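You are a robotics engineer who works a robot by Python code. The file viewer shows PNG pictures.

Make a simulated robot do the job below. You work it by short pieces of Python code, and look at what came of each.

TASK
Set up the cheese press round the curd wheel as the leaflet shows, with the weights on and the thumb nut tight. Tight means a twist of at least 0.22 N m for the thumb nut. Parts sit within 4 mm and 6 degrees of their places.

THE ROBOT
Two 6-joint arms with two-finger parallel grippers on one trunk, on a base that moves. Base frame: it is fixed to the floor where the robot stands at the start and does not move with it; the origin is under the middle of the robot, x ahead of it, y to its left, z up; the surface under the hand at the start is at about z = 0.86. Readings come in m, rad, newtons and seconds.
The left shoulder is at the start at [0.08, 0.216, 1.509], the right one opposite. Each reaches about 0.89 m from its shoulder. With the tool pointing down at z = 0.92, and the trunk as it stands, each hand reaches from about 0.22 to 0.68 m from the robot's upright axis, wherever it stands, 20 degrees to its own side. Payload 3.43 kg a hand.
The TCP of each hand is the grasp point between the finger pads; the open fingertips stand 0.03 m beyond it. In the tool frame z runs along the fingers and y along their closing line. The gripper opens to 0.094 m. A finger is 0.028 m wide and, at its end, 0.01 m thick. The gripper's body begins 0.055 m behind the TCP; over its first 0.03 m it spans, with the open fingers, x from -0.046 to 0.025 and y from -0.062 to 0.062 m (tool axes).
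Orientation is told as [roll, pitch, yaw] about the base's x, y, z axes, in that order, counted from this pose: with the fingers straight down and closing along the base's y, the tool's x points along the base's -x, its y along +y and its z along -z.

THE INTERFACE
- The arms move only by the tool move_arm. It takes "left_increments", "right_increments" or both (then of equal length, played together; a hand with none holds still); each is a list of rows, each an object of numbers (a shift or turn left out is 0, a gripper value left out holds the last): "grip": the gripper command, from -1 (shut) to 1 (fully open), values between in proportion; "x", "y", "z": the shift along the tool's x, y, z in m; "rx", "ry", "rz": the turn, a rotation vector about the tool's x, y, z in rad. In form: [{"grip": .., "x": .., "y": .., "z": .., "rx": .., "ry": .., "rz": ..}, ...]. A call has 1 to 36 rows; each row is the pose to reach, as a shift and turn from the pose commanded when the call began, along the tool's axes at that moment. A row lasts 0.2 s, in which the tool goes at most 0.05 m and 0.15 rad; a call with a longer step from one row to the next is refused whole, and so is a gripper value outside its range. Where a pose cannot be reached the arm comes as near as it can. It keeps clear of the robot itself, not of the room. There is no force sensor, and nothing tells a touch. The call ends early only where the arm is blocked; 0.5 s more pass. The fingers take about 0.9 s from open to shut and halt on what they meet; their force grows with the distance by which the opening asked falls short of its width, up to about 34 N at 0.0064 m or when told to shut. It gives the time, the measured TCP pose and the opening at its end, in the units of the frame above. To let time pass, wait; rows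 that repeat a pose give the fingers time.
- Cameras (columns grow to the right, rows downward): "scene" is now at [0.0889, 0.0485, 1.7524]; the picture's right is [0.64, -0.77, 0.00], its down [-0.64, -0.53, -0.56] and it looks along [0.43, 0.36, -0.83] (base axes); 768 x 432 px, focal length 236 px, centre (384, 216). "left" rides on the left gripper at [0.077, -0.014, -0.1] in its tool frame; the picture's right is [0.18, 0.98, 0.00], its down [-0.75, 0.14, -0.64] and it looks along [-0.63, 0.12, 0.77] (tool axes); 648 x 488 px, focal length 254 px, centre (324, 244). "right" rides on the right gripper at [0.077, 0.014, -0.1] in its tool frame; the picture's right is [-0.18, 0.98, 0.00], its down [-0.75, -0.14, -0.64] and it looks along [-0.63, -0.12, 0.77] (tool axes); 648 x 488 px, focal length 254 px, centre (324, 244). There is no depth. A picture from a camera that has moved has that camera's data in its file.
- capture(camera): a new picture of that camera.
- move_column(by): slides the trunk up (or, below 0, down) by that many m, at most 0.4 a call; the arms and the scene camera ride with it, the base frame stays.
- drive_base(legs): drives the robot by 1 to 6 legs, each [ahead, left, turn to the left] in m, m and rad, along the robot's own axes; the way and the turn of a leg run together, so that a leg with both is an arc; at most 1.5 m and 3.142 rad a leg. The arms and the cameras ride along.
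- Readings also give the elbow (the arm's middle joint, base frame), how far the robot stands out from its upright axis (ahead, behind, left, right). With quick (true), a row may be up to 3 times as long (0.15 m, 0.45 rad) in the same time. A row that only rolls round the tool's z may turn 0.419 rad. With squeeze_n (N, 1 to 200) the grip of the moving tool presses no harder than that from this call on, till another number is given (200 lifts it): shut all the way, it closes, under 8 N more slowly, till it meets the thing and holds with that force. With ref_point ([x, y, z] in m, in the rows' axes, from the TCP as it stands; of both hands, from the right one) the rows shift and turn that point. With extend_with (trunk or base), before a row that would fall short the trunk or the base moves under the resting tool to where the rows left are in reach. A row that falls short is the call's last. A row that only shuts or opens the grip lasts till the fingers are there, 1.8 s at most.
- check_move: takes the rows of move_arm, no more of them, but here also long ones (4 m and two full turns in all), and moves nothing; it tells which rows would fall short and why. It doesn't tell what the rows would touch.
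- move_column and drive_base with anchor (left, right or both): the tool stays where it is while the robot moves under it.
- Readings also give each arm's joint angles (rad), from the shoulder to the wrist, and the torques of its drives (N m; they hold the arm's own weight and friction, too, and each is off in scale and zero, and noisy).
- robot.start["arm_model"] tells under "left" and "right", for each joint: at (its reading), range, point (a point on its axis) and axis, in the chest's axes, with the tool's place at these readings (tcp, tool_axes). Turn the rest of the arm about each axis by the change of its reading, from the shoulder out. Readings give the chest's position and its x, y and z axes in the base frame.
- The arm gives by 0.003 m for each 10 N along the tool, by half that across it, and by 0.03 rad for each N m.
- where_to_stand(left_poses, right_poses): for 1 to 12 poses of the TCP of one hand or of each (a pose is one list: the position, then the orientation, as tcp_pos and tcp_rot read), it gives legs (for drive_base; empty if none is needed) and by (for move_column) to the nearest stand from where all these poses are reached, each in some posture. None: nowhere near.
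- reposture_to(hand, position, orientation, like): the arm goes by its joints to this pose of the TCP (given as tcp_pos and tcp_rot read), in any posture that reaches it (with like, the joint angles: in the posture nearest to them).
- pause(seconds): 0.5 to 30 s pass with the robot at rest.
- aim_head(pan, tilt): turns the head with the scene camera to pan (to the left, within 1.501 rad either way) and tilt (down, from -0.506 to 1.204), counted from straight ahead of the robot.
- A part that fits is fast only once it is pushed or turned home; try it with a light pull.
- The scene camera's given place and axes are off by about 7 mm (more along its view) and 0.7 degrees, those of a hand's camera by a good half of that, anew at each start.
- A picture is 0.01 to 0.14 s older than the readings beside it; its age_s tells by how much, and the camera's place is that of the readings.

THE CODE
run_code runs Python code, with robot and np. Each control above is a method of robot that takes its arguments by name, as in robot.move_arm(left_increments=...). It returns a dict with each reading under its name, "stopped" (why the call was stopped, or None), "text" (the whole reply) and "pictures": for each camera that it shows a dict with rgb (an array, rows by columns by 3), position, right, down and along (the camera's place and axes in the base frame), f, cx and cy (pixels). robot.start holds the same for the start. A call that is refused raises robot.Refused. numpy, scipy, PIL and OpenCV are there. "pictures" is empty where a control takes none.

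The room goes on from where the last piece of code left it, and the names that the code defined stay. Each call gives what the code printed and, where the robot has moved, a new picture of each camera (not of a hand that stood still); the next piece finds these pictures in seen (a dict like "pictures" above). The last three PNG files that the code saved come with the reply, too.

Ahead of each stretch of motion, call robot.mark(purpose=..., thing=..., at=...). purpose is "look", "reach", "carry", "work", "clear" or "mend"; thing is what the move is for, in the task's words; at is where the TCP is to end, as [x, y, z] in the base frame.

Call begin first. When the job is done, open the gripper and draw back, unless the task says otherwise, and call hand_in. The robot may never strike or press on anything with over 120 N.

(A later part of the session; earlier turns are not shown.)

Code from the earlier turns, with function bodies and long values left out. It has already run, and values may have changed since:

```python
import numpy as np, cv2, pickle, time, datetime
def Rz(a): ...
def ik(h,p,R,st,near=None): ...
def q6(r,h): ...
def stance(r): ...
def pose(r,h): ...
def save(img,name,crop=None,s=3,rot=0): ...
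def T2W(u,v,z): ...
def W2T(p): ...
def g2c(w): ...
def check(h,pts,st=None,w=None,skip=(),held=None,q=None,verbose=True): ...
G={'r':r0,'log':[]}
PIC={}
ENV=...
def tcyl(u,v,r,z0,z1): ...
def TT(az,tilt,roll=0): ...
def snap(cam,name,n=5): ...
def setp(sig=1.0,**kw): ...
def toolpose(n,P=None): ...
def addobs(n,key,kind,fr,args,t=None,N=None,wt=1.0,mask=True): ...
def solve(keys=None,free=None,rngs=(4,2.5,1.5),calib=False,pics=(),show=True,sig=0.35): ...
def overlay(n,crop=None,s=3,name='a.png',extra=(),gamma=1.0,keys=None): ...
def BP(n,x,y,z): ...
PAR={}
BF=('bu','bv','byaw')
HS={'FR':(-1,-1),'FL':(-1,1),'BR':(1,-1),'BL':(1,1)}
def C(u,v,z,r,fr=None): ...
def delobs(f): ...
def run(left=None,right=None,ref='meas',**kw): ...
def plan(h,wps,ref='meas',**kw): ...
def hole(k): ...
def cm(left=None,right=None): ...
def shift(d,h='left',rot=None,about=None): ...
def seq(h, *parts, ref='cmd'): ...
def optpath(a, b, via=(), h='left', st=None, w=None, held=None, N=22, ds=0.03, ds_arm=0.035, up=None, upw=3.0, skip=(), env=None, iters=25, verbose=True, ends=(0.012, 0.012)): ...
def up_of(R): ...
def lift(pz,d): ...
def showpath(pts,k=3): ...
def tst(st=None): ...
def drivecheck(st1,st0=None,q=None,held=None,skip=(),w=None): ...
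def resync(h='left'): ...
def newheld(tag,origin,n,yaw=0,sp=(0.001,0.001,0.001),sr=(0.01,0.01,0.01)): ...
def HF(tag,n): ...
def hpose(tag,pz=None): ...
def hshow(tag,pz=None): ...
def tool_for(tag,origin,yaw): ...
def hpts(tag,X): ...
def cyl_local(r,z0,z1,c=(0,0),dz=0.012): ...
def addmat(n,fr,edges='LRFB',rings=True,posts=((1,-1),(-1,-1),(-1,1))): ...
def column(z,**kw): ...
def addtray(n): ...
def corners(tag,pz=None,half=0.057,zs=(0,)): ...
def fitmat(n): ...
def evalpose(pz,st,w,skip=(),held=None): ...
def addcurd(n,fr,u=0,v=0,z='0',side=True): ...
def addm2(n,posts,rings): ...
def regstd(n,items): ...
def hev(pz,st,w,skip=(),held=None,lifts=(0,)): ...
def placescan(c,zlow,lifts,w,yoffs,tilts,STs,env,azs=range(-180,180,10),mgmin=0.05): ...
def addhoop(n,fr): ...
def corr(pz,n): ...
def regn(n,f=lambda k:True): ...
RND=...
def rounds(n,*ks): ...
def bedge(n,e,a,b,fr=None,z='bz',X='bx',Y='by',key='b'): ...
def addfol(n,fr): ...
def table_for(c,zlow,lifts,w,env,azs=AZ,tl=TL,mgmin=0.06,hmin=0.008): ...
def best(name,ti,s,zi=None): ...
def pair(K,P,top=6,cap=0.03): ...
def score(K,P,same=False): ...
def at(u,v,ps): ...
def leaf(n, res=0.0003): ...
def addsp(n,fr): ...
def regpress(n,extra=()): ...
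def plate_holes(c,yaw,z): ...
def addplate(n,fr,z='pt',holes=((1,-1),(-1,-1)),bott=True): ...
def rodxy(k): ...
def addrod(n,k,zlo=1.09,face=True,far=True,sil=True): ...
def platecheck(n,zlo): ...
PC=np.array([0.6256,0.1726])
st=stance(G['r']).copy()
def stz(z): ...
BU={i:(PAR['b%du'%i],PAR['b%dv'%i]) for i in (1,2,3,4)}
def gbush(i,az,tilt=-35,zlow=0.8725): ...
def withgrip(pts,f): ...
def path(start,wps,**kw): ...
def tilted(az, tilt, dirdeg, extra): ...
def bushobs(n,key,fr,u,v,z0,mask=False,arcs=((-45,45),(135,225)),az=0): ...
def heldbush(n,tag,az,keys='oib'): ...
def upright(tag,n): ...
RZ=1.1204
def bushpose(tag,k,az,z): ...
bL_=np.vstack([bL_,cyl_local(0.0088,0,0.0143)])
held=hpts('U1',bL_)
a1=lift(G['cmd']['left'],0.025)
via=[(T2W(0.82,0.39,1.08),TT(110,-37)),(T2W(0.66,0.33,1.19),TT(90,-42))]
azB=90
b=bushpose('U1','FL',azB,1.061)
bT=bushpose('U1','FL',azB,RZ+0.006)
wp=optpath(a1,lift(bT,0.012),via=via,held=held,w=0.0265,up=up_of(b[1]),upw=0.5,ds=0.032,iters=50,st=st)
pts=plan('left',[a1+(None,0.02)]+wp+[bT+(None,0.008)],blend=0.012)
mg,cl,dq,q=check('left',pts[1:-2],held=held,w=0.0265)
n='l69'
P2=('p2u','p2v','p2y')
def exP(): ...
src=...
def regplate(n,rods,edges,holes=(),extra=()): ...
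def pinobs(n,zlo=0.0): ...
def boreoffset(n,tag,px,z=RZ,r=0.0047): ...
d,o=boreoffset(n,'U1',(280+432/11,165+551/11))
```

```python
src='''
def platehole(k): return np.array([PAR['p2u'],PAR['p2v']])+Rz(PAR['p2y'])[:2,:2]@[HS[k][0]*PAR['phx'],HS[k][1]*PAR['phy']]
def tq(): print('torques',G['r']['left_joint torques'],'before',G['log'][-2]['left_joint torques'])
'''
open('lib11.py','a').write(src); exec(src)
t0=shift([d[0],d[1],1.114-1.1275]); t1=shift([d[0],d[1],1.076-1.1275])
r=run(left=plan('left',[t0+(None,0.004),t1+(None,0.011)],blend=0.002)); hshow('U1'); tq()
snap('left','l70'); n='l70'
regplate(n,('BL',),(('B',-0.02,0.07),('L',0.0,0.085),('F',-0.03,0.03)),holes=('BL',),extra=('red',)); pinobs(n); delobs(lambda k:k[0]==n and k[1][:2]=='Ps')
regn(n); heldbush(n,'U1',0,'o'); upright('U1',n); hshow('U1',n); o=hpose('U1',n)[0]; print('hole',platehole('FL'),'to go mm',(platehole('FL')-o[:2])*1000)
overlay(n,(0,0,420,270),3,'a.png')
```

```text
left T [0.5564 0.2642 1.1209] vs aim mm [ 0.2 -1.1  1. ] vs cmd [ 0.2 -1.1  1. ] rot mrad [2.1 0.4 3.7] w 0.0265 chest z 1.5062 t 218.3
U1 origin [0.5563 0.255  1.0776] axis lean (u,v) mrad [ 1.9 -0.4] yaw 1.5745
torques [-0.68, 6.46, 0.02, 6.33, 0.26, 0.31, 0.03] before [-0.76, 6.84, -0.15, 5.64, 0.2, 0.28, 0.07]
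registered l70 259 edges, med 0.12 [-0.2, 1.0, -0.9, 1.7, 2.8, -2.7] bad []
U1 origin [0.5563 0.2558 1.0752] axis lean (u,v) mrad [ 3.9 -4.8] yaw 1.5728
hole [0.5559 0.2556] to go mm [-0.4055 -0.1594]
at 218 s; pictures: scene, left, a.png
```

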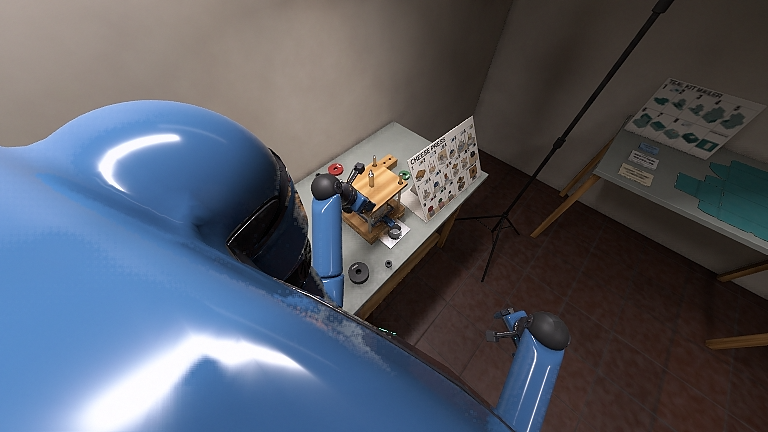

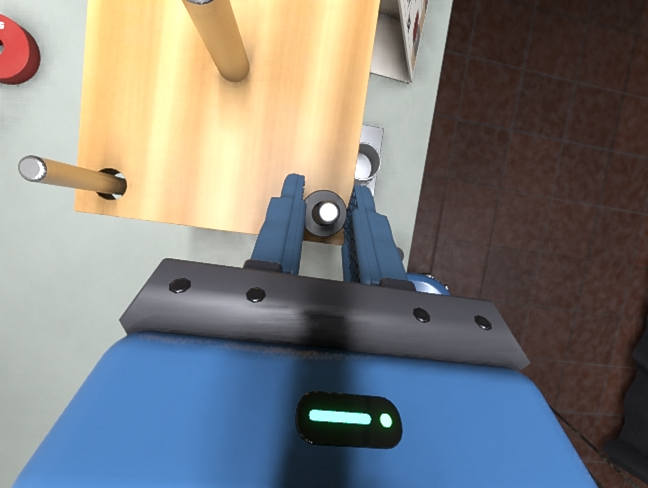

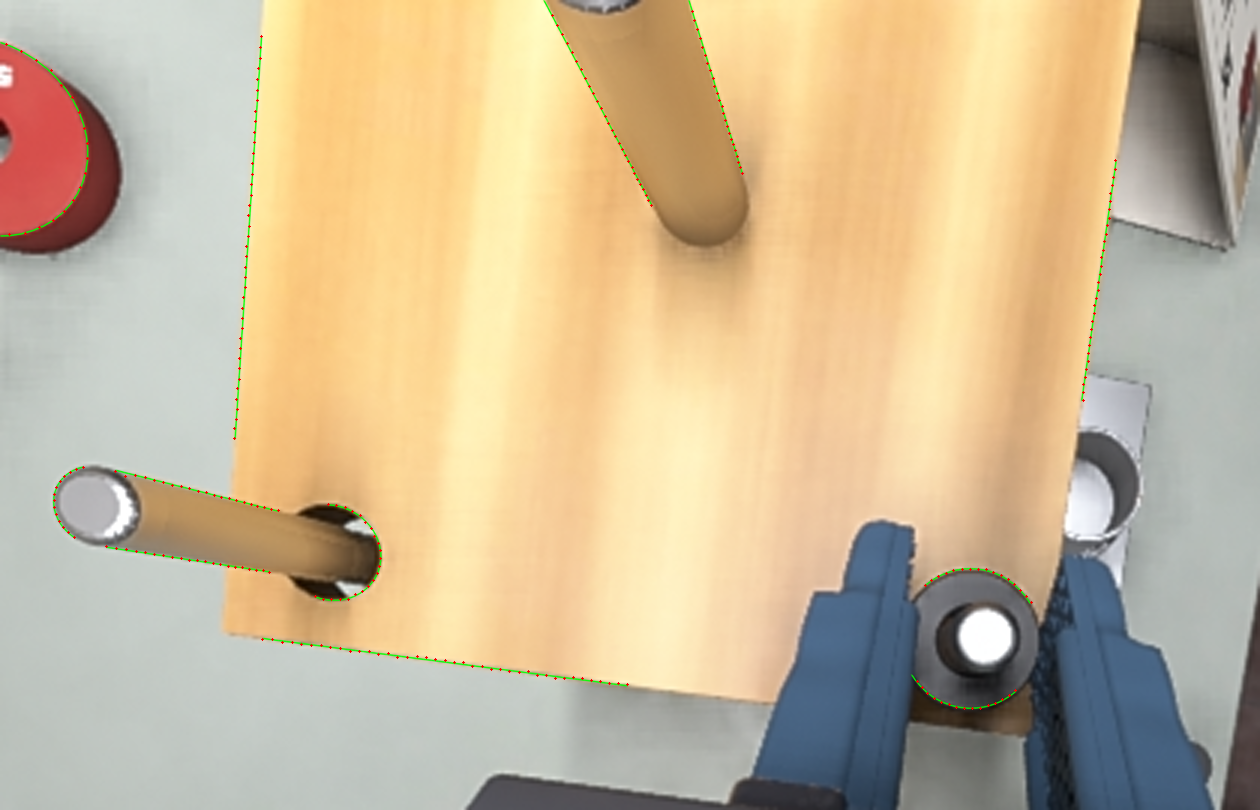

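```python
t1=shift([-0.0003,-0.0001,-0.0147])
r=run(left=plan('left',[t1+(None,0.005)])); tq()
snap('left','l71'); n='l71'
regplate(n,('BL',),(('B',0.0,0.07),('L',0.0,0.085),('F',-0.01,0.03)),holes=('BL',),extra=()); pinobs(n); delobs(lambda k:k[0]==n and k[1][:2]=='Ps')
regn(n); heldbush(n,'U1',0,'o'); upright('U1',n); hshow('U1',n)
overlay(n,(0,0,420,270),3,'a.png')
g2=gbush(2,138); Z2=1.327; print(hev(g2,stz(Z2),0.046,('bush2',('fing','table')),lifts=(0,0.01)),ik('left',*g2,stz(Z2))[0])
for az in (125,130,135,140):
    for z in (1.33,1.31,1.29): print(az,z,hev(gbush(2,az),stz(z),0.046,('bush2',('fing','table')),lifts=(0,0.01)))
```

```text
left T [0.5545 0.2641 1.1058] vs aim mm [-1.5 -1.   0.6] vs cmd [-1.5 -1.   0.6] rot mrad [2.1 0.4 3.7] w 0.0265 chest z 1.5062 t 219.2
torques [-0.86, 5.49, 0.27, 6.51, 0.31, 0.29, -0.01] before [-0.68, 6.46, 0.02, 6.33, 0.26, 0.31, 0.03]
registered l71 228 edges, med 0.13 [1.3, 1.4, -0.2, 1.6, 2.2, -2.0] bad []
U1 origin [0.5557 0.2555 1.0614] axis lean (u,v) mrad [ 3.5 -4.3] yaw 1.5736
(0.124, (0.0213, 'fing', 'red')) [ 0.9903  0.9025  0.5997  0.1681 -0.9109  2.8463]
125 1.33 (0.016, (0.0212, 'body', 'wall'))
125 1.31 (0.089, (0.0212, 'body', 'wall'))
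125 1.29 (0.157, (0.0212, 'body', 'wall'))
130 1.33 (0.061, (0.0219, 'fing', 'wall'))
130 1.31 (0.134, (0.0219, 'fing', 'wall'))
130 1.29 (0.202, (0.0219, 'fing', 'wall'))
135 1.33 (0.096, (0.0214, 'fing', 'red'))
135 1.31 (0.17, (0.0214, 'fing', 'red'))
135 1.29 (0.194, (0.0214, 'fing', 'red'))
140 1.33 (0.097, (0.0213, 'fing', 'red'))
140 1.31 (0.085, (0.0213, 'fing', 'red'))
140 1.29 (0.075, (0.0213, 'fing', 'red'))
at 219 s; pictures: scene, left, a.png
```

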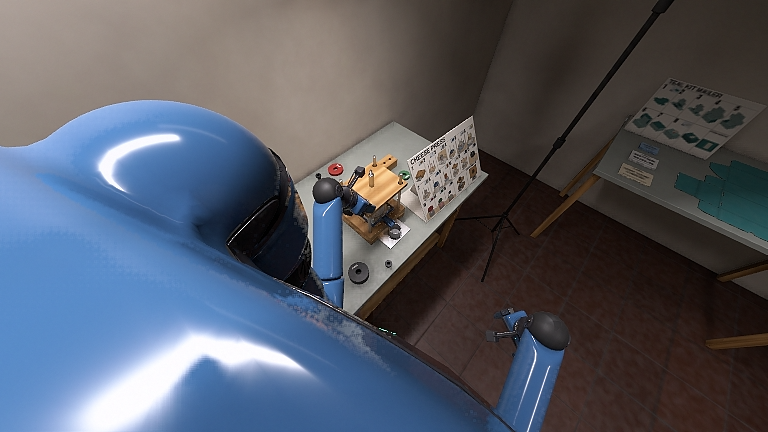

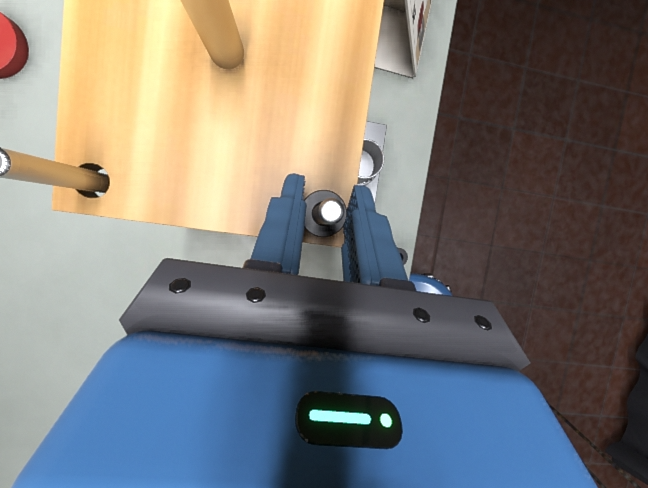

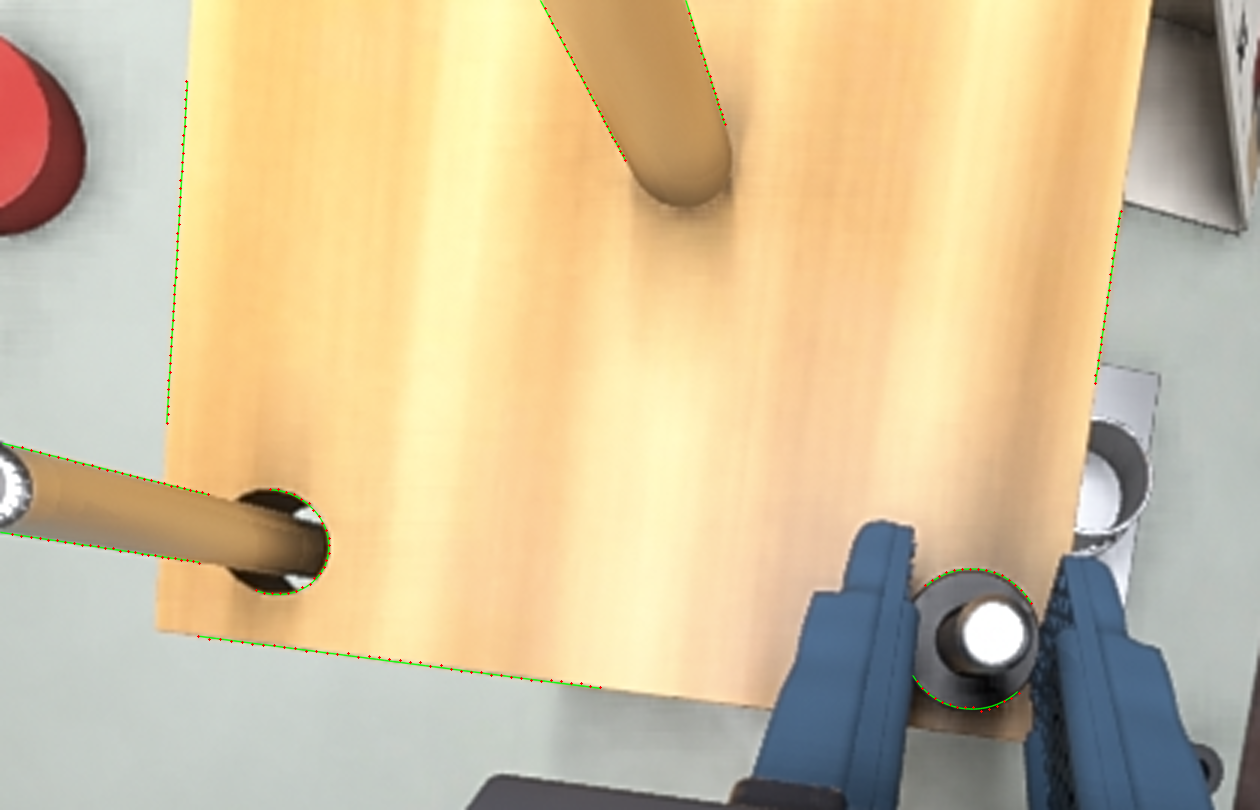

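```python
src='''
def release_path(w_open,back,up,goal,via,w_goal=None,ds=0.03,N=22,st_=None,pre=(0,0,0),skip=(),iters=45,tail=()):
    a0=shift(list(pre)) if any(pre) else G['cmd']['left']; a1=(a0[0]-a0[1][:,2]*back+[0,0,up],a0[1]); w_goal=w_goal or w_open
    wp=optpath(a1,goal,via=via,w=max(w_open,w_goal),ds=ds,iters=iters,st=st_,N=N)
    P=path(a0,[a1+(None,0.022)]+wp+list(tail),blend=0.015); k=next(i for i,x in enumerate(P) if np.linalg.norm(x[0]-a0[0])>np.linalg.norm(a1[0]-a0[0])+0.01)
    pts=([(a0[0],a0[1],None)] if any(pre) else [])+[(a0[0],a0[1],g2c(w_open))]+[(p,R,g2c(w_open if i<k else w_goal)) for i,(p,R,g) in enumerate(P)]
    print('near start'); check('left',pts[:k+2],skip=skip); print('rest'); mg,cl,dq,q=check('left',pts[k+1:],q=ik('left',*pts[k+1][:2],stance(G['r']),q6(G['r'],'left'))[0]); showpath(pts,3); cm(pts)
    return pts,mg,cl,q
'''
open('lib11.py','a').write(src); exec(src)
ENV['bushFL']=tcyl(*hole('FL'),0.014,1.07,1.081)
g2=gbush(2,134); Z2=1.318; pre=lift(g2,1.507-Z2+0.010)
via=[(T2W(0.66,0.33,1.18),TT(100,-42)),(T2W(0.85,0.28,1.15),TT(125,-38))]
pts,mg,cl,q=release_path(0.046,0.045,0.015,pre,via,st_=st,skip=('bushFL',('fing','plate')))
drivecheck(stz(Z2),st0=st,q=q,w=0.046,skip=('bush2',))
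```

```text
optpath it 3 cost 2.50 len 0.46
near start
left rows 5 joint margin (0.107, 0, array([ 0.7172, -0.1127,  2.22  ,  0.4278, -1.6426,  2.4776])) max dq (0.09, 4) 
  clear [(0.017, 'fing', 'rodFL', 0), (0.0433, 'body', 'rodFL', 0), (0.0599, 'fing', 'spacer', 0), (0.0631, 'fing', 'pin', 0), (0.0686, 'wrist', 'rodFL', 0)]
rest
left rows 13 joint margin (0.123, 0, array([ 0.8781, -0.0334,  2.363 ,  0.5388, -1.8841,  2.4908])) max dq (0.24, 10) 
  clear [(0.0225, 'fing', 'wall', 12), (0.0251, 'cam', 'wall', 12), (0.0298, 'fing', 'rodBL', 4), (0.0299, 'body', 'wall', 12), (0.0318, 'fing', 'rodFL', 0)]
    [0.556 0.265 1.105] lean  35 toward  -90, cam side  -90
    [0.558 0.291 1.156] lean  35 toward  -90, cam side  -90
    [0.656 0.305 1.182] lean  40 toward  -81, cam side  -82
    [0.773 0.284 1.172] lean  40 toward  -66, cam side  -67
    [0.881 0.246 1.138] lean  38 toward  -55, cam side  -54
    [0.973 0.211 1.108] lean  35 toward  -47, cam side  -47
    [0.985 0.206 1.104] lean  35 toward  -46, cam side  -46
every row is in reach
leg [0. 0. 0.] left (0.0209, 'fing', 'wall', np.float64(0.0)) right (0.3128, 'cam', 'table') base 0.022
at 219 s; pictures: scene
```

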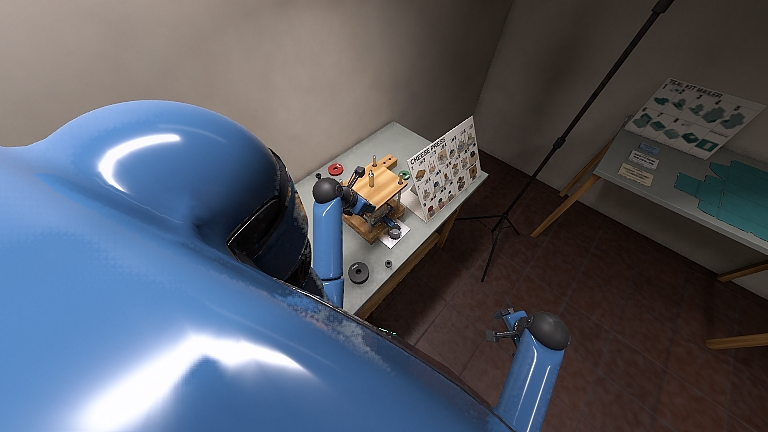

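```python
for m,pxs in (('l55',[(2,140),(325,121.5),(646,101.5)]),('l56',[(2,213),(646,203)]),('l67',[(2,276),(258,1)])):
    print(m,[BP(m,x,y,0.8601).round(4)[:2].tolist() for x,y in pxs])
print([round(float(ENV['wall'](T2W(1.0,v,1.0)[None])[0])+1.0,4) for v in (0.0,0.2,0.4)])
U=min(BP('l55',2,140,0.8601)[0],BP('l55',325,121.5,0.8601)[0]); assert U>1.04
robot.mark(purpose='reach',thing='bushing',at=[float(x) for x in g2[0]])
r=run(left=pts); assert not r.get('stopped')
snap('scene','s9'); save(PIC['s9'],'b.png',(320,130,440,260),8)
p,R=pose(G['r'],'left'); print(W2T(p-pre[0])*1000)
r=column(G['cz']-(p[2]-g2[0][2]-0.010))
snap('left','l72'); n='l72'
addobs(n,'b2','circ',None,RND['b2'],mask=False); rounds(n,'red'); regn(n)
p,R=toolpose(n); print('to go, tool axes mm',R.T@(g2[0]-p)*1000,'table',W2T(g2[0]-p)*1000)
overlay(n,(0,0,648,300),2,'a.png')
```

```text
l55 [[1.0504, -0.1573], [1.0451, 0.2865], [1.0396, 0.5992]]
l56 [[1.0469, -0.0422], [1.0397, 0.5337]]
l67 [[1.0414, 0.5496], [1.0451, 0.3026]]
[1.052, 1.052, 1.052]
left T [0.9859 0.206  1.1042] vs aim mm [ 0.8 -0.4  0.1] vs cmd [ 0.8 -0.4  0.1] rot mrad [ 2.6  1.4 -0.2] w 0.0457 chest z 1.5061 t 223.5
[ 0.7959 -0.4358  0.0954]
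stance [  0.129    0.6475 -85.4195   1.3201] left T [0.9861 0.2058 0.9154] vs cmd [ 0.9 -0.6  0.4] t 226.2
registered l72 78 edges, med 0.24 [0.6, -0.4, 0.2, -0.0, -0.1, 0.2] bad []
to go, tool axes mm [-7.4674  0.1239  7.6083] table [ -1.3134   1.2193 -10.5097]
at 226 s; pictures: scene, right, left, b.png, a.png
```

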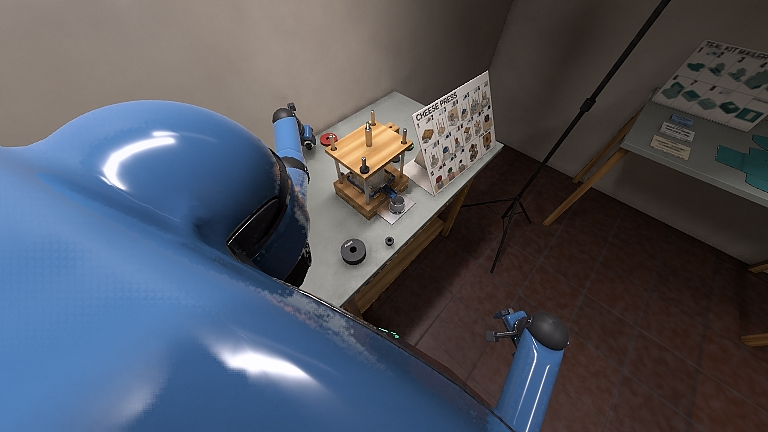

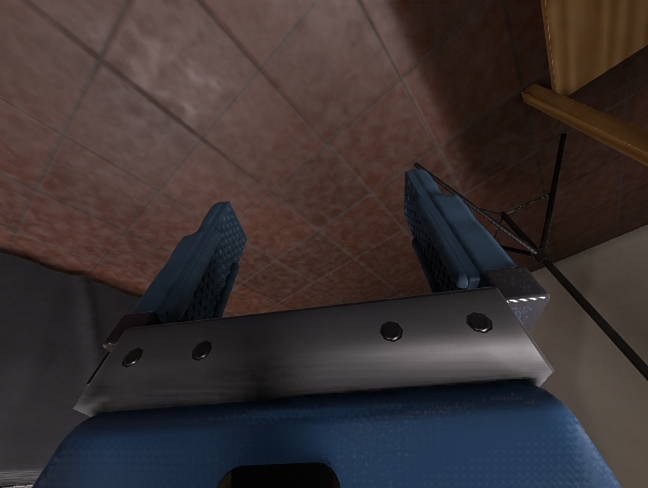

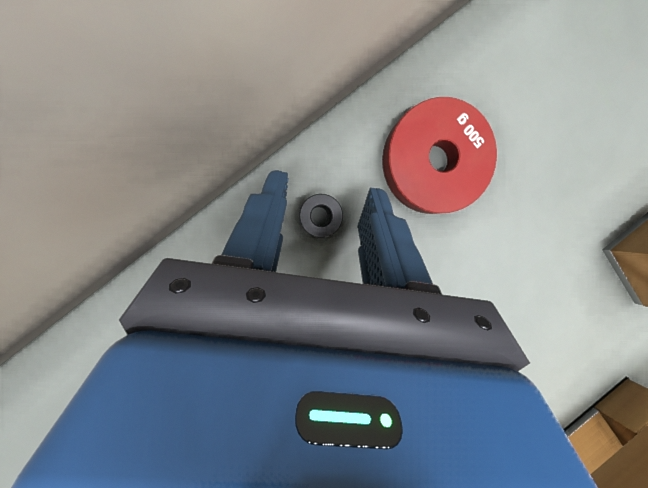

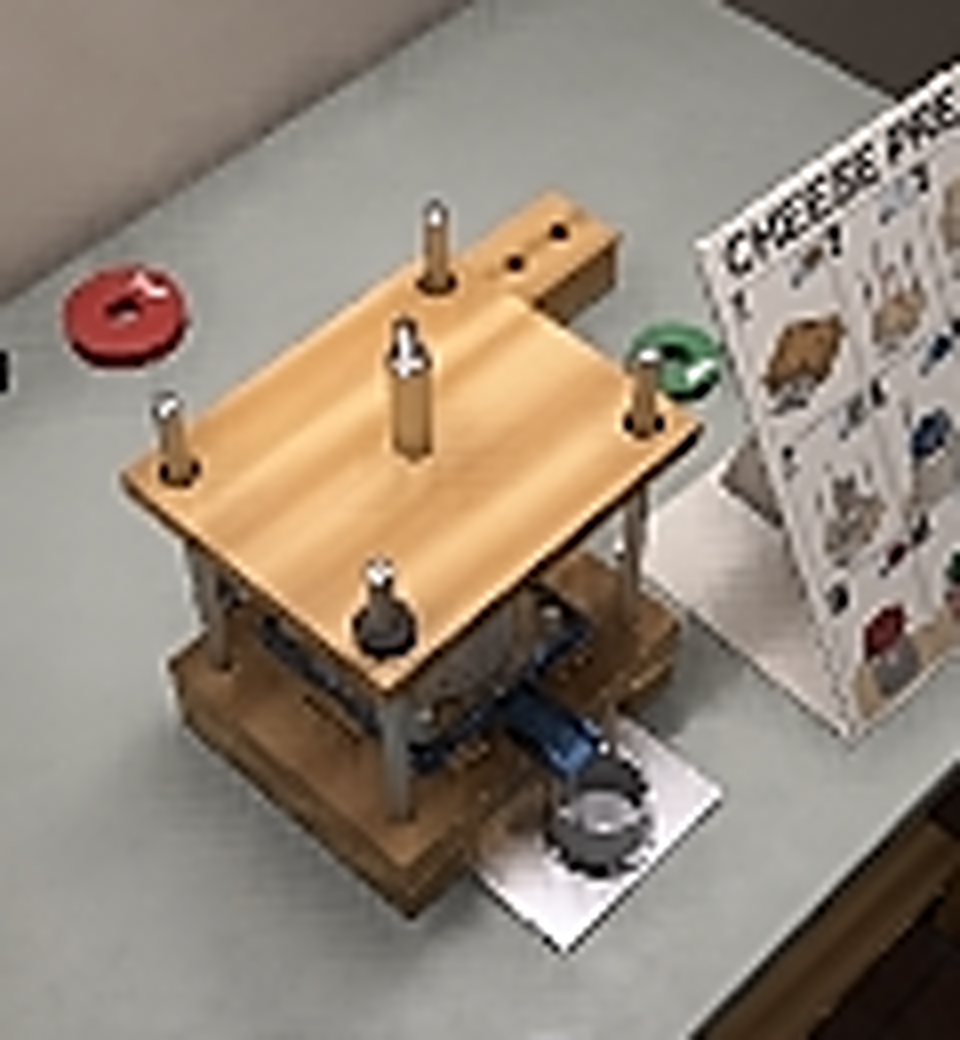

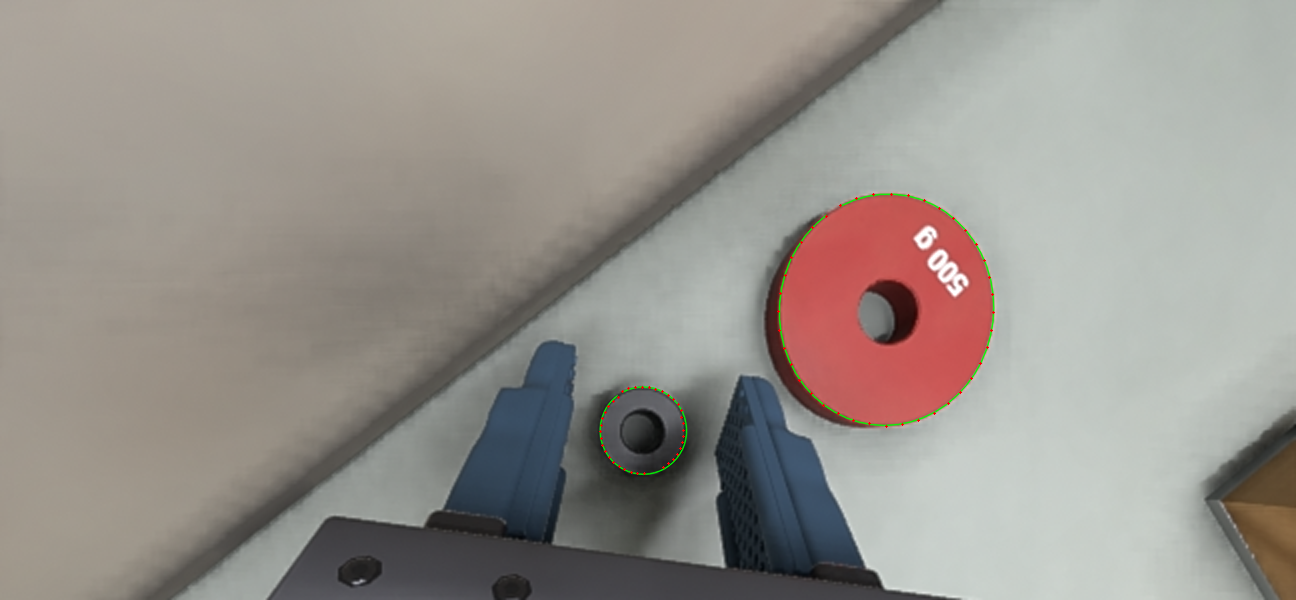

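```python
src='''
def takebush(i,g,az,n0,n1):
    tag='U%d'%i; t=corr(g,n0)
    r=run(left=seq('left',('m',[t+(None,0.005)],{}),('g',-1.0)))
    snap('left',n1)
    for j in range(6): setp(**{n1+'_%d'%j:(PAR[n0+'_%d'%j]*0.5,0.0005 if j<3 else 0.001)})
    newheld(tag,BU[i]+(PAR['tz'],),n1,np.radians(az),sp=(0.001,0.001,0.0008),sr=(0.01,0.01,0))
    heldbush(n1,tag,0); solve(lambda k:k[0]==n1 and k[1][:2]=='u_',free=[tag+k for k in 'xyzab'],rngs=(2.5,1.2,0.8)); hshow(tag,n1); upright(tag,n1); hshow(tag,n1)
    ENV.pop('bush%d'%i,None); overlay(n1,(280,165,370,255),8,'a.png',gamma=0.7)
    assert 0.0255<r['left_gripper_width']<0.028
'''
open('lib11.py','a').write(src); exec(src)
takebush(2,g2,134,'l72','l73')
for az in (90,100,110,120): print(az,hev(bushpose('U2','BL',az,1.061),st,0.046,('rodBL',('fing','plate')),lifts=(0,0.03,0.066,0.08)))
azB=105; b=bushpose('U2','BL',azB,1.061); bT=bushpose('U2','BL',azB,RZ+0.006)
robot.mark(purpose='carry',thing='bushing',at=[float(x) for x in b[0]])
r=column(1.508); resync(); held=hpts('U2',bL_)
via=[(T2W(0.85,0.24,1.17),TT(120,-36))]
wp=optpath(G['cmd']['left'],lift(bT,0.012),via=via,held=held,w=0.0265,up=up_of(b[1]),upw=0.5,ds=0.03,iters=50,st=st,N=16)
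pts=plan('left',wp+[bT+(None,0.008)],blend=0.012)
mg,cl,dq,q=check('left',pts[:-2],held=held,w=0.0265); showpath(pts,2)
```

```text
left T [0.9842 0.2066 0.9047] vs aim mm [ 0.4 -1.1  0.2] vs cmd [ 0.4 -1.1  0.2] rot mrad [ 2.2 -3.2  5.4] w 0.025 chest z 1.3201 t 228.4
edges 68 median |res| px 0.28 bad: []
U2a=-0.0146(5.1)  U2b=-0.0055(5.6)  U2x=-0.0173(0.3)  U2y=-0.0001(0.1)  U2z=0.0416(0.4)
U2 origin [0.9915 0.1994 0.8608] axis lean (u,v) mrad [ -6.7 -14.1] yaw 2.3388
U2 origin [0.9914 0.1993 0.8608] axis lean (u,v) mrad [-2.3 -4.9] yaw 2.3387
Traceback (most recent call last):
  File "code202", line 14, in <module>
    takebush(2,g2,134,'l72','l73')
    ~~~~~~~~^^^^^^^^^^^^^^^^^^^^^^
AssertionError
at 228 s; pictures: scene, left, a.png
```

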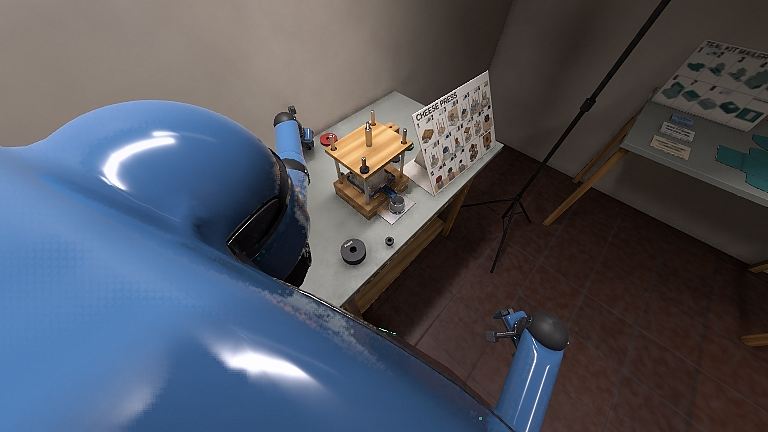

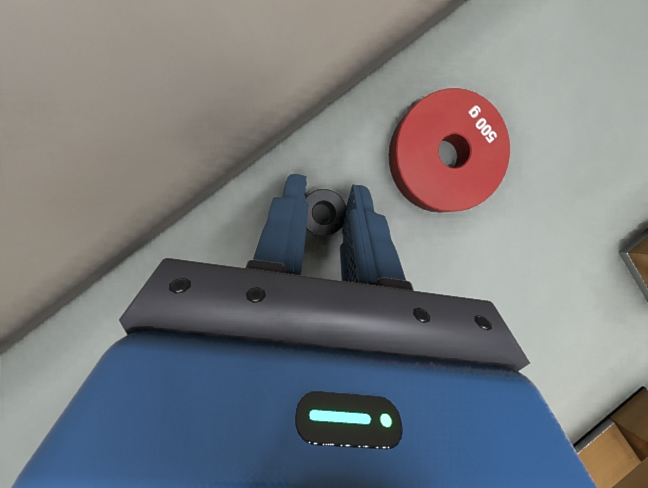

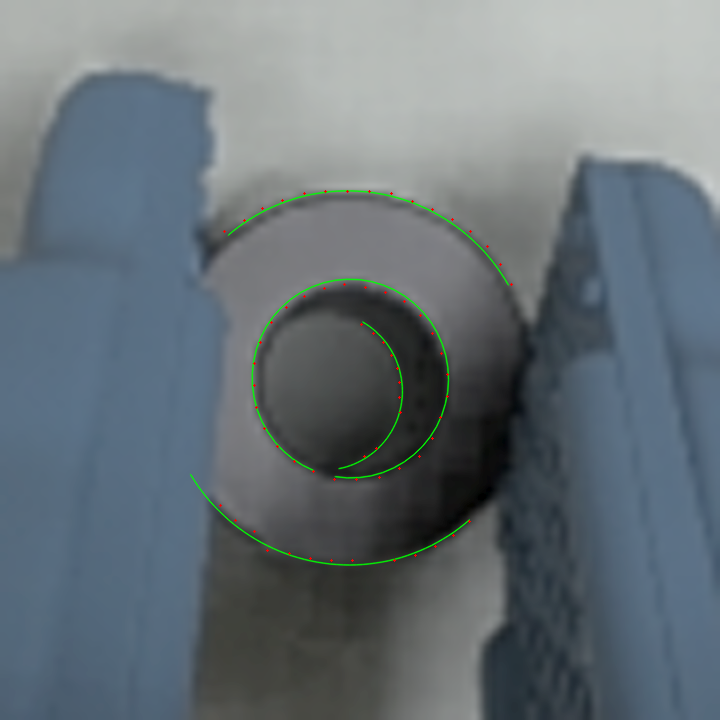

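```python
import subprocess
print(subprocess.run("ls -la /workdir/runs/start0/*.py; wc /workdir/runs/start0/*.py; date -u",shell=True,capture_output=True,text=True).stdout)
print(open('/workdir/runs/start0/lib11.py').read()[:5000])
```

```text
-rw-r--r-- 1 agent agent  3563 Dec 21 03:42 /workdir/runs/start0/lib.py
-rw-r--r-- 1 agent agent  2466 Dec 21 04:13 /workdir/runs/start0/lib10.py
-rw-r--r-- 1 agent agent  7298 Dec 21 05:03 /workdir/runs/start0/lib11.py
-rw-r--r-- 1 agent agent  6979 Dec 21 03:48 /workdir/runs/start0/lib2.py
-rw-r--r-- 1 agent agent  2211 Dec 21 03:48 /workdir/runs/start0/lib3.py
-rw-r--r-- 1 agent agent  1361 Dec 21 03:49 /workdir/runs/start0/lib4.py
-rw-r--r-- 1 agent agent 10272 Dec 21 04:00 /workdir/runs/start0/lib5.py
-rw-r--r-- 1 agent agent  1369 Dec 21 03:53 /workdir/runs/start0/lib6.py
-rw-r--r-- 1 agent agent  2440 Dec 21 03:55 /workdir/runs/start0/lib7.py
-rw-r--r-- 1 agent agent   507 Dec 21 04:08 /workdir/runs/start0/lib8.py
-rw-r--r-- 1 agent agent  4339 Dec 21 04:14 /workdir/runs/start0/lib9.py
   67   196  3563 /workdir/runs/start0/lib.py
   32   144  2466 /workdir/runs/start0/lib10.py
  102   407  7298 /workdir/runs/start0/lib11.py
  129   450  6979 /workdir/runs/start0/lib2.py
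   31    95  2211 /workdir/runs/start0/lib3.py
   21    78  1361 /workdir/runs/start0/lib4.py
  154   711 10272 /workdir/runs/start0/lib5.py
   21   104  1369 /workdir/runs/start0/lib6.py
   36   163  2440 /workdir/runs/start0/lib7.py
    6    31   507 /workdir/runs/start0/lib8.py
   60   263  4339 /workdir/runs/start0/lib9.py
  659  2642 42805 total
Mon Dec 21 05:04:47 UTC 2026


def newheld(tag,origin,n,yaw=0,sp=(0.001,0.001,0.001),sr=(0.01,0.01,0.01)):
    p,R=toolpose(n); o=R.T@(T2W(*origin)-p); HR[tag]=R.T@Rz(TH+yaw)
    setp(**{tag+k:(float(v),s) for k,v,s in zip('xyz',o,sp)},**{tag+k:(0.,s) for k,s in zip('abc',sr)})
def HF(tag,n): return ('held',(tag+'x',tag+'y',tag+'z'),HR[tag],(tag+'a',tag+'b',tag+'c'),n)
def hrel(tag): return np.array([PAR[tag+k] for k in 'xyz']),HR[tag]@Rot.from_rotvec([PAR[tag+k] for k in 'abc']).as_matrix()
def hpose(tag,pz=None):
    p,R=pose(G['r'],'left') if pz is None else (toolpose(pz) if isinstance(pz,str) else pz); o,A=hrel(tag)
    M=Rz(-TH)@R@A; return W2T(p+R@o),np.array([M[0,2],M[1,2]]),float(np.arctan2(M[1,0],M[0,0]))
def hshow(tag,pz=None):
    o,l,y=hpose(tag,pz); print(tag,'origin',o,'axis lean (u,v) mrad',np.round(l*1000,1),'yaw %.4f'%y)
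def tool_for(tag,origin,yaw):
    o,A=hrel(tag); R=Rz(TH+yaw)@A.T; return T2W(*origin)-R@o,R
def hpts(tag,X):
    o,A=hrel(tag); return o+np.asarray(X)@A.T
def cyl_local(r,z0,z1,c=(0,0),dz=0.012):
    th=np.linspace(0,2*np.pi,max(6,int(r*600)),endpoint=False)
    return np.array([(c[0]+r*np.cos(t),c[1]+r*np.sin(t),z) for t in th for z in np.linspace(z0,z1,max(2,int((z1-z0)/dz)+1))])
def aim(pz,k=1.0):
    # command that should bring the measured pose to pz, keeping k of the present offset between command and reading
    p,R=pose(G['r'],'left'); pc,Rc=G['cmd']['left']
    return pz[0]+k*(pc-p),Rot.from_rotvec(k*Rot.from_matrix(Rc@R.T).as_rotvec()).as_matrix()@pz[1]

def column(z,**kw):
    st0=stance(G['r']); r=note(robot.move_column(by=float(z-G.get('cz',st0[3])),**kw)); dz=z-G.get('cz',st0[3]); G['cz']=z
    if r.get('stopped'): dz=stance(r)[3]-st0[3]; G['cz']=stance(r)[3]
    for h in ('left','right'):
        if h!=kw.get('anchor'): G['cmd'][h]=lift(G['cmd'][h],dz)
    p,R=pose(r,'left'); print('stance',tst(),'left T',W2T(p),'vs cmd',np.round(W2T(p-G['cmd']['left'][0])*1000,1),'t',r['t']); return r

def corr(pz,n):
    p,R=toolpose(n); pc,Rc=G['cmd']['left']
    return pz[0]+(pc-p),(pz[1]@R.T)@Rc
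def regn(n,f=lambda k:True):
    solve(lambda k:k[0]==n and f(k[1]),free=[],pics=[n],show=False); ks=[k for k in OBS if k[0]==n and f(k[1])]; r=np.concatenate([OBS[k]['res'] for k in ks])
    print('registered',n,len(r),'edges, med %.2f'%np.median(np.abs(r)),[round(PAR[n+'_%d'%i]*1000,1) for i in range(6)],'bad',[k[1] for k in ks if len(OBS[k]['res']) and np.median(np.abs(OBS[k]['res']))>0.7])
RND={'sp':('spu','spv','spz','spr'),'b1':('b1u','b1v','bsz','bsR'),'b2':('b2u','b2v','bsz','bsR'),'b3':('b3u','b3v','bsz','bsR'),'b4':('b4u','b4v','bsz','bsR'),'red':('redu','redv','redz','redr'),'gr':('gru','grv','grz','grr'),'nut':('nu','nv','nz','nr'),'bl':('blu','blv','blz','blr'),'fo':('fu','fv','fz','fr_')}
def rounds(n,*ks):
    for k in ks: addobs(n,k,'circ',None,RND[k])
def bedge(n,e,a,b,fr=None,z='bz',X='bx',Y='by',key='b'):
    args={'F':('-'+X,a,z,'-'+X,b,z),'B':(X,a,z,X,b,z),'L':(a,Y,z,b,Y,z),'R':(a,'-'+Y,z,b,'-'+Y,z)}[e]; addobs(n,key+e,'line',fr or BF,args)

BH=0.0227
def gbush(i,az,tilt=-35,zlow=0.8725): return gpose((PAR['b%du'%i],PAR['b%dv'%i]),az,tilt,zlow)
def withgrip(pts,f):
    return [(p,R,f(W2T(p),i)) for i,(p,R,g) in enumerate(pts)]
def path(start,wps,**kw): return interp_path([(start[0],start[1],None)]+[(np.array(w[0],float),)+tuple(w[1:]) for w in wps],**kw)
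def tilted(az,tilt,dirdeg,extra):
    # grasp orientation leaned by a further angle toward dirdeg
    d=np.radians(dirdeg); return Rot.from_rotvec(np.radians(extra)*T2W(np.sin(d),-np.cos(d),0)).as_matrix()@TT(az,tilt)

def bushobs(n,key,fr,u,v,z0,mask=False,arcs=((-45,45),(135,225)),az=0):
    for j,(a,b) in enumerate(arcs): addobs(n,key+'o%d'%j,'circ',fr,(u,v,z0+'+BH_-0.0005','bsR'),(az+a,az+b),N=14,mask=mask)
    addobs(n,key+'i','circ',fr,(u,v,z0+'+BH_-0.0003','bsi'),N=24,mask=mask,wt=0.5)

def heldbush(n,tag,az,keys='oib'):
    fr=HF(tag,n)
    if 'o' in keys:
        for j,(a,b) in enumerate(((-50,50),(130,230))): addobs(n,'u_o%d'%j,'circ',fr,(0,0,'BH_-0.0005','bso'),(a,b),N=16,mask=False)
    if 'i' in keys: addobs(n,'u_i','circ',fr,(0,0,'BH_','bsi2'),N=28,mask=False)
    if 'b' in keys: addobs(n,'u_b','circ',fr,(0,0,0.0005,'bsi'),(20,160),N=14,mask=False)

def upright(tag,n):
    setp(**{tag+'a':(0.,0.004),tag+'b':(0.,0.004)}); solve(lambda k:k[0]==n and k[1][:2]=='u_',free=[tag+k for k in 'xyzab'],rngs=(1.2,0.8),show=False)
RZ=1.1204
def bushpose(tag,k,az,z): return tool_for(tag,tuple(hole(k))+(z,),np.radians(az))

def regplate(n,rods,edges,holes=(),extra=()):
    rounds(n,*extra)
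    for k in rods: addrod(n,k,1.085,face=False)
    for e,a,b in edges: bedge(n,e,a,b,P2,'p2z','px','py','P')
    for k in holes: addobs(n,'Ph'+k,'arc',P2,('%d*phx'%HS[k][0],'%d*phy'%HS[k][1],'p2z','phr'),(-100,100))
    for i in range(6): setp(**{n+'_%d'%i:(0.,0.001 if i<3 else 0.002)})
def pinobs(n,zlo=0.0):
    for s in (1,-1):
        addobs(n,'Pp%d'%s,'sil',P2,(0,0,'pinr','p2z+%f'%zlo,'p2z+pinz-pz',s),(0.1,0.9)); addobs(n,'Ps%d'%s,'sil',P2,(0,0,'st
at 228 s; pictures: none, as the robot has not moved
```

```python
snap('left','l74'); snap('scene','s10')
save(PIC['l74'],'a.png',None,2); save(PIC['s10'],'b.png',(200,60,560,330),4)
print(list(ENV)); print(tst(),G['cz'],G['r']['left_gripper_width']); hshow('U2')
azB=105; b=bushpose('U2','BL',azB,1.061); bT=bushpose('U2','BL',azB,RZ+0.006)
print(W2T(b[0]),W2T(bT[0]),hole('BL'),platehole('BL'))
held=hpts('U2',bL_)
a_=lift(G['cmd']['left'],1.508-G['cz'])
wp=optpath(a_,lift(bT,0.012),via=[(T2W(0.85,0.24,1.17),TT(120,-36))],held=held,w=0.0265,up=up_of(b[1]),upw=0.5,ds=0.03,st=st)
pts=path(a_,wp+[bT+(None,0.01)],blend=0.015)
check('left',pts,st=st,held=held,w=0.0265,q=ik('left',*a_,st)[0]); showpath(pts,2)
print(hev(b,st,0.0265,('rodBL','plate'),None) if False else '')
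import inspect
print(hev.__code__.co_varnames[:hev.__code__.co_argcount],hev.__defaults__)
```

```text
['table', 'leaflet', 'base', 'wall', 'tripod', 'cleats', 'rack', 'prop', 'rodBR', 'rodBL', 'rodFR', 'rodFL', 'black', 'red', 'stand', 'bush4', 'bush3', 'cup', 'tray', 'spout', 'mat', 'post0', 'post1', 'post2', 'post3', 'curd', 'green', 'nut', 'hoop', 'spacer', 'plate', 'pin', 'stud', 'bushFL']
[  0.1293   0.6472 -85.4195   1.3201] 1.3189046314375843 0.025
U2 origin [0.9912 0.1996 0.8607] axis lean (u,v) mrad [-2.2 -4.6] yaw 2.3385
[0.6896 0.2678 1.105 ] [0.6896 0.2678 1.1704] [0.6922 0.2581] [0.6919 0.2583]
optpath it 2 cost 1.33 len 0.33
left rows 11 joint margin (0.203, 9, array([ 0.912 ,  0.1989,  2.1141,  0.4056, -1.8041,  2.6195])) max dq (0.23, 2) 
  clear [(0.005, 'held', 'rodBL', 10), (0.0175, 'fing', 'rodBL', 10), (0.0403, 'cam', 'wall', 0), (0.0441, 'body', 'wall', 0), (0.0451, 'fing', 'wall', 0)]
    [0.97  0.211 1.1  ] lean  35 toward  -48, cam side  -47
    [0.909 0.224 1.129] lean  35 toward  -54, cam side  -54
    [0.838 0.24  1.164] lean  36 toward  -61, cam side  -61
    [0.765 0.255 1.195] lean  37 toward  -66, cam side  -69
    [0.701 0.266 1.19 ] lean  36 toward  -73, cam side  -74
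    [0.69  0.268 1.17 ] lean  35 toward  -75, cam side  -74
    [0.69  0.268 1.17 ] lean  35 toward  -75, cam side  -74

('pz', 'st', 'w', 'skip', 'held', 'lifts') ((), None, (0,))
at 228 s; pictures: a.png, b.png
```

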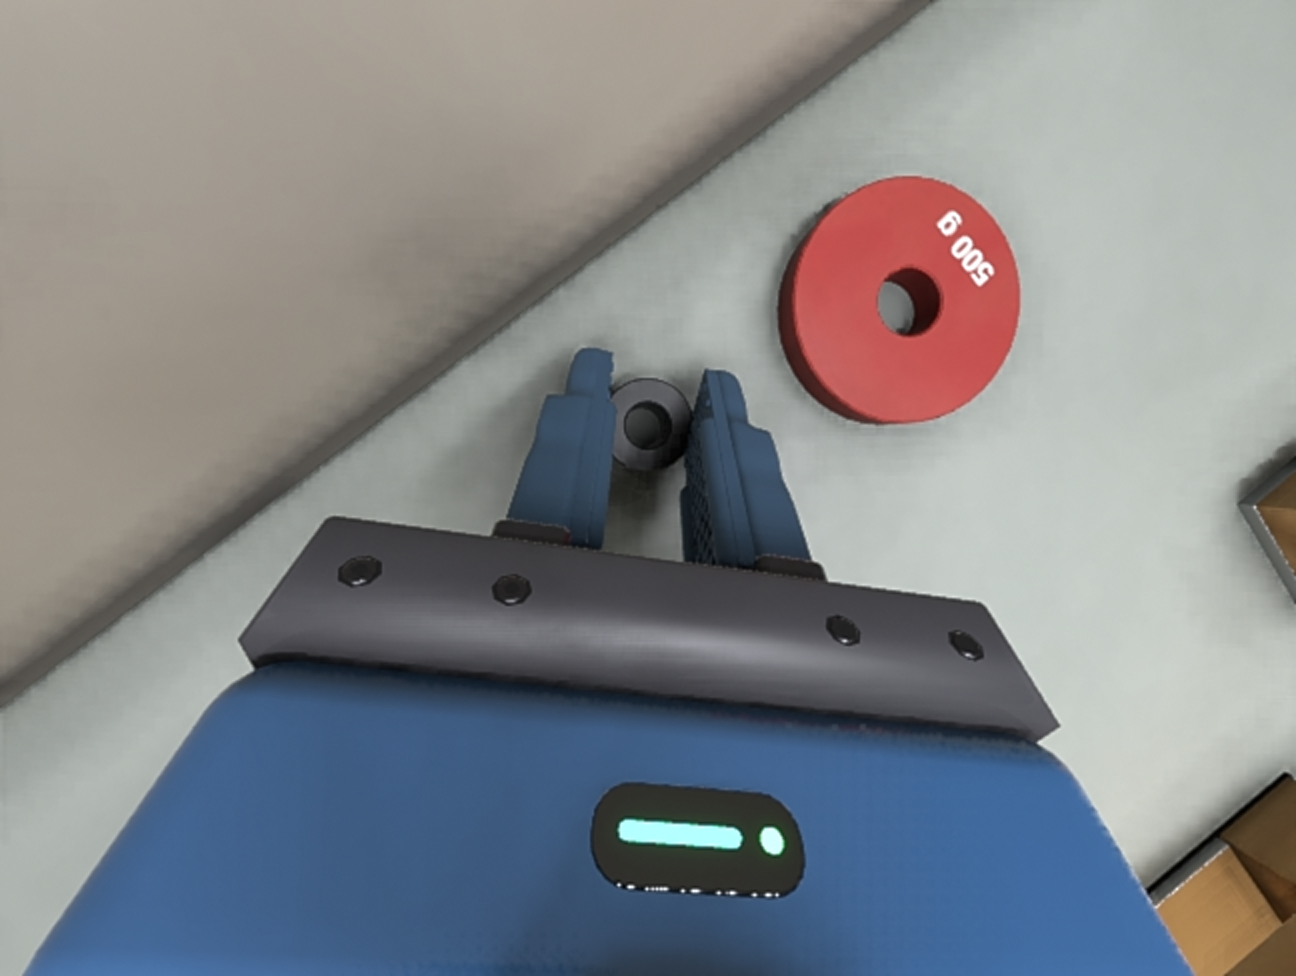

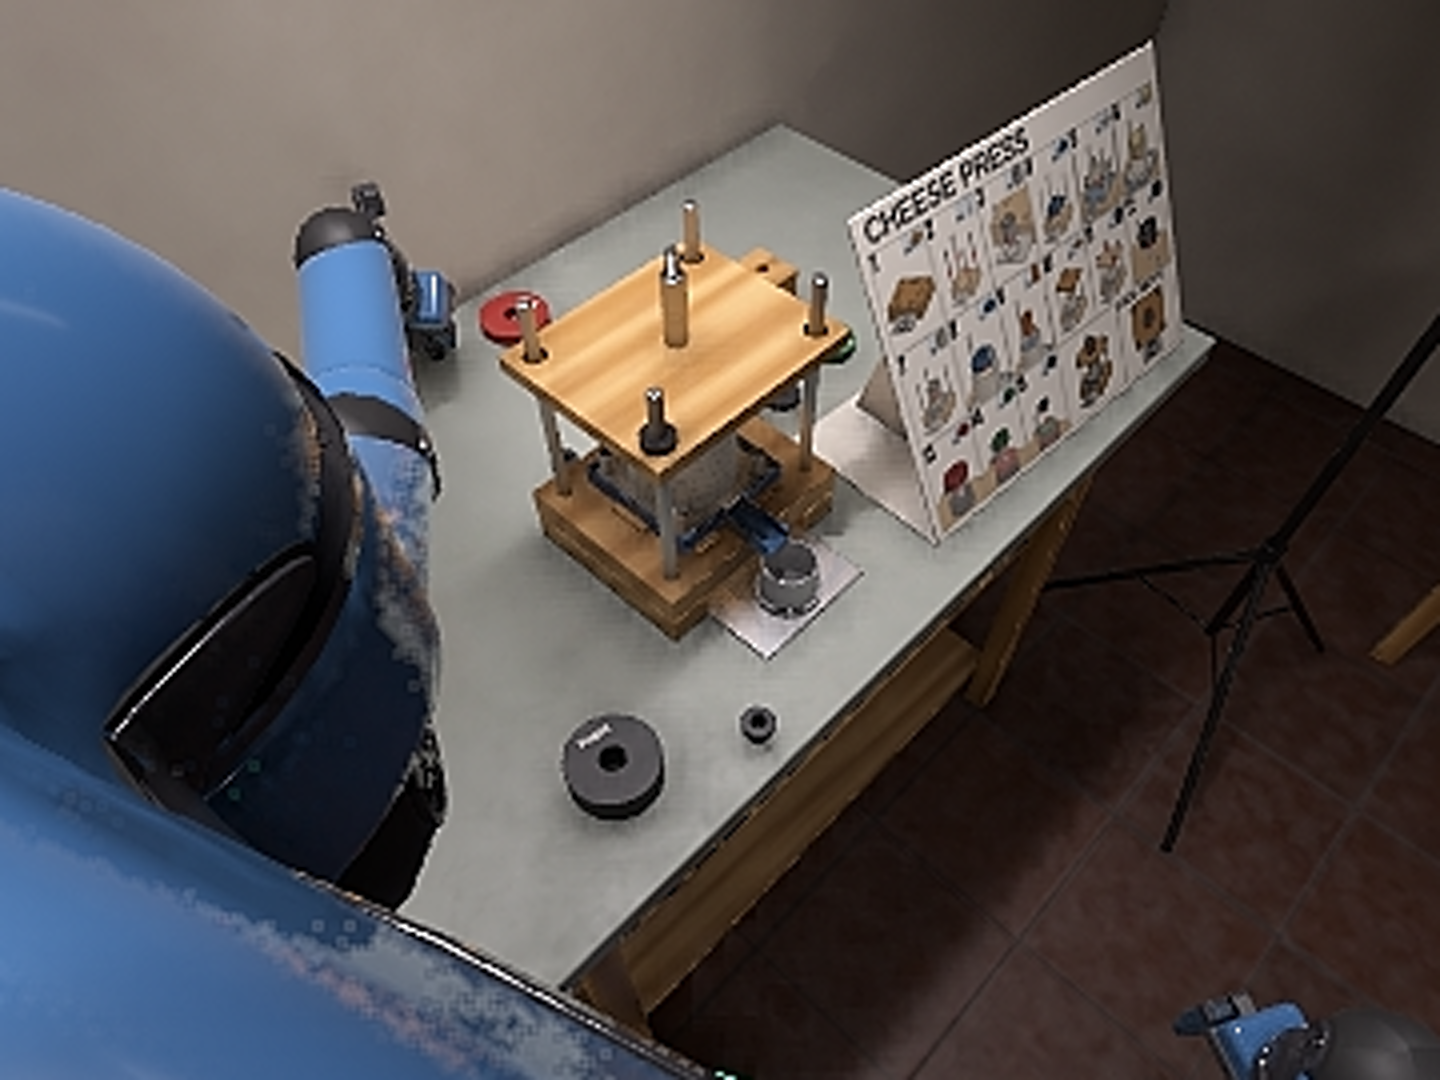

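```python
robot.mark(purpose='carry',thing='bushing',at=[float(x) for x in b[0]])
column(1.508); resync()
wp=optpath(G['cmd']['left'],lift(bT,0.012),via=[(T2W(0.85,0.24,1.17),TT(120,-36))],held=held,w=0.0265,up=up_of(b[1]),upw=0.5,ds=0.03)
pts=plan('left',wp+[bT+(None,0.01)],blend=0.015)
mg,cl,dq,q=check('left',pts,held=held,w=0.0265); cm(pts)
assert mg>0.06 and cl>0.004 and dq<0.5 and G['r']['left_gripper_width']>0.024
run(left=pts)
snap('left','l75'); save(PIC['l75'],'a.png',None,2)
```

```text
stance [  0.1303   0.6452 -85.4195   1.5057] left T [0.9854 0.2071 1.0934] vs cmd [ 1.6 -0.6 -0.2] t 231.2
optpath it 2 cost 1.34 len 0.33
left rows 11 joint margin (0.199, 9, array([ 0.9125,  0.202 ,  2.1147,  0.4062, -1.8077,  2.6207])) max dq (0.23, 2) 
  clear [(0.005, 'held', 'rodBL', 10), (0.0175, 'fing', 'rodBL', 10), (0.0396, 'cam', 'wall', 0), (0.0434, 'body', 'wall', 0), (0.0442, 'fing', 'wall', 0)]
every row is in reach
left T [0.6892 0.27   1.1708] vs aim mm [-0.5  2.3  0.4] vs cmd [-0.5  2.3  0.4] rot mrad [-4.4 -0.3 -6.1] w 0.025 chest z 1.5058 t 233.7
at 234 s; pictures: scene, right, left, a.png
```

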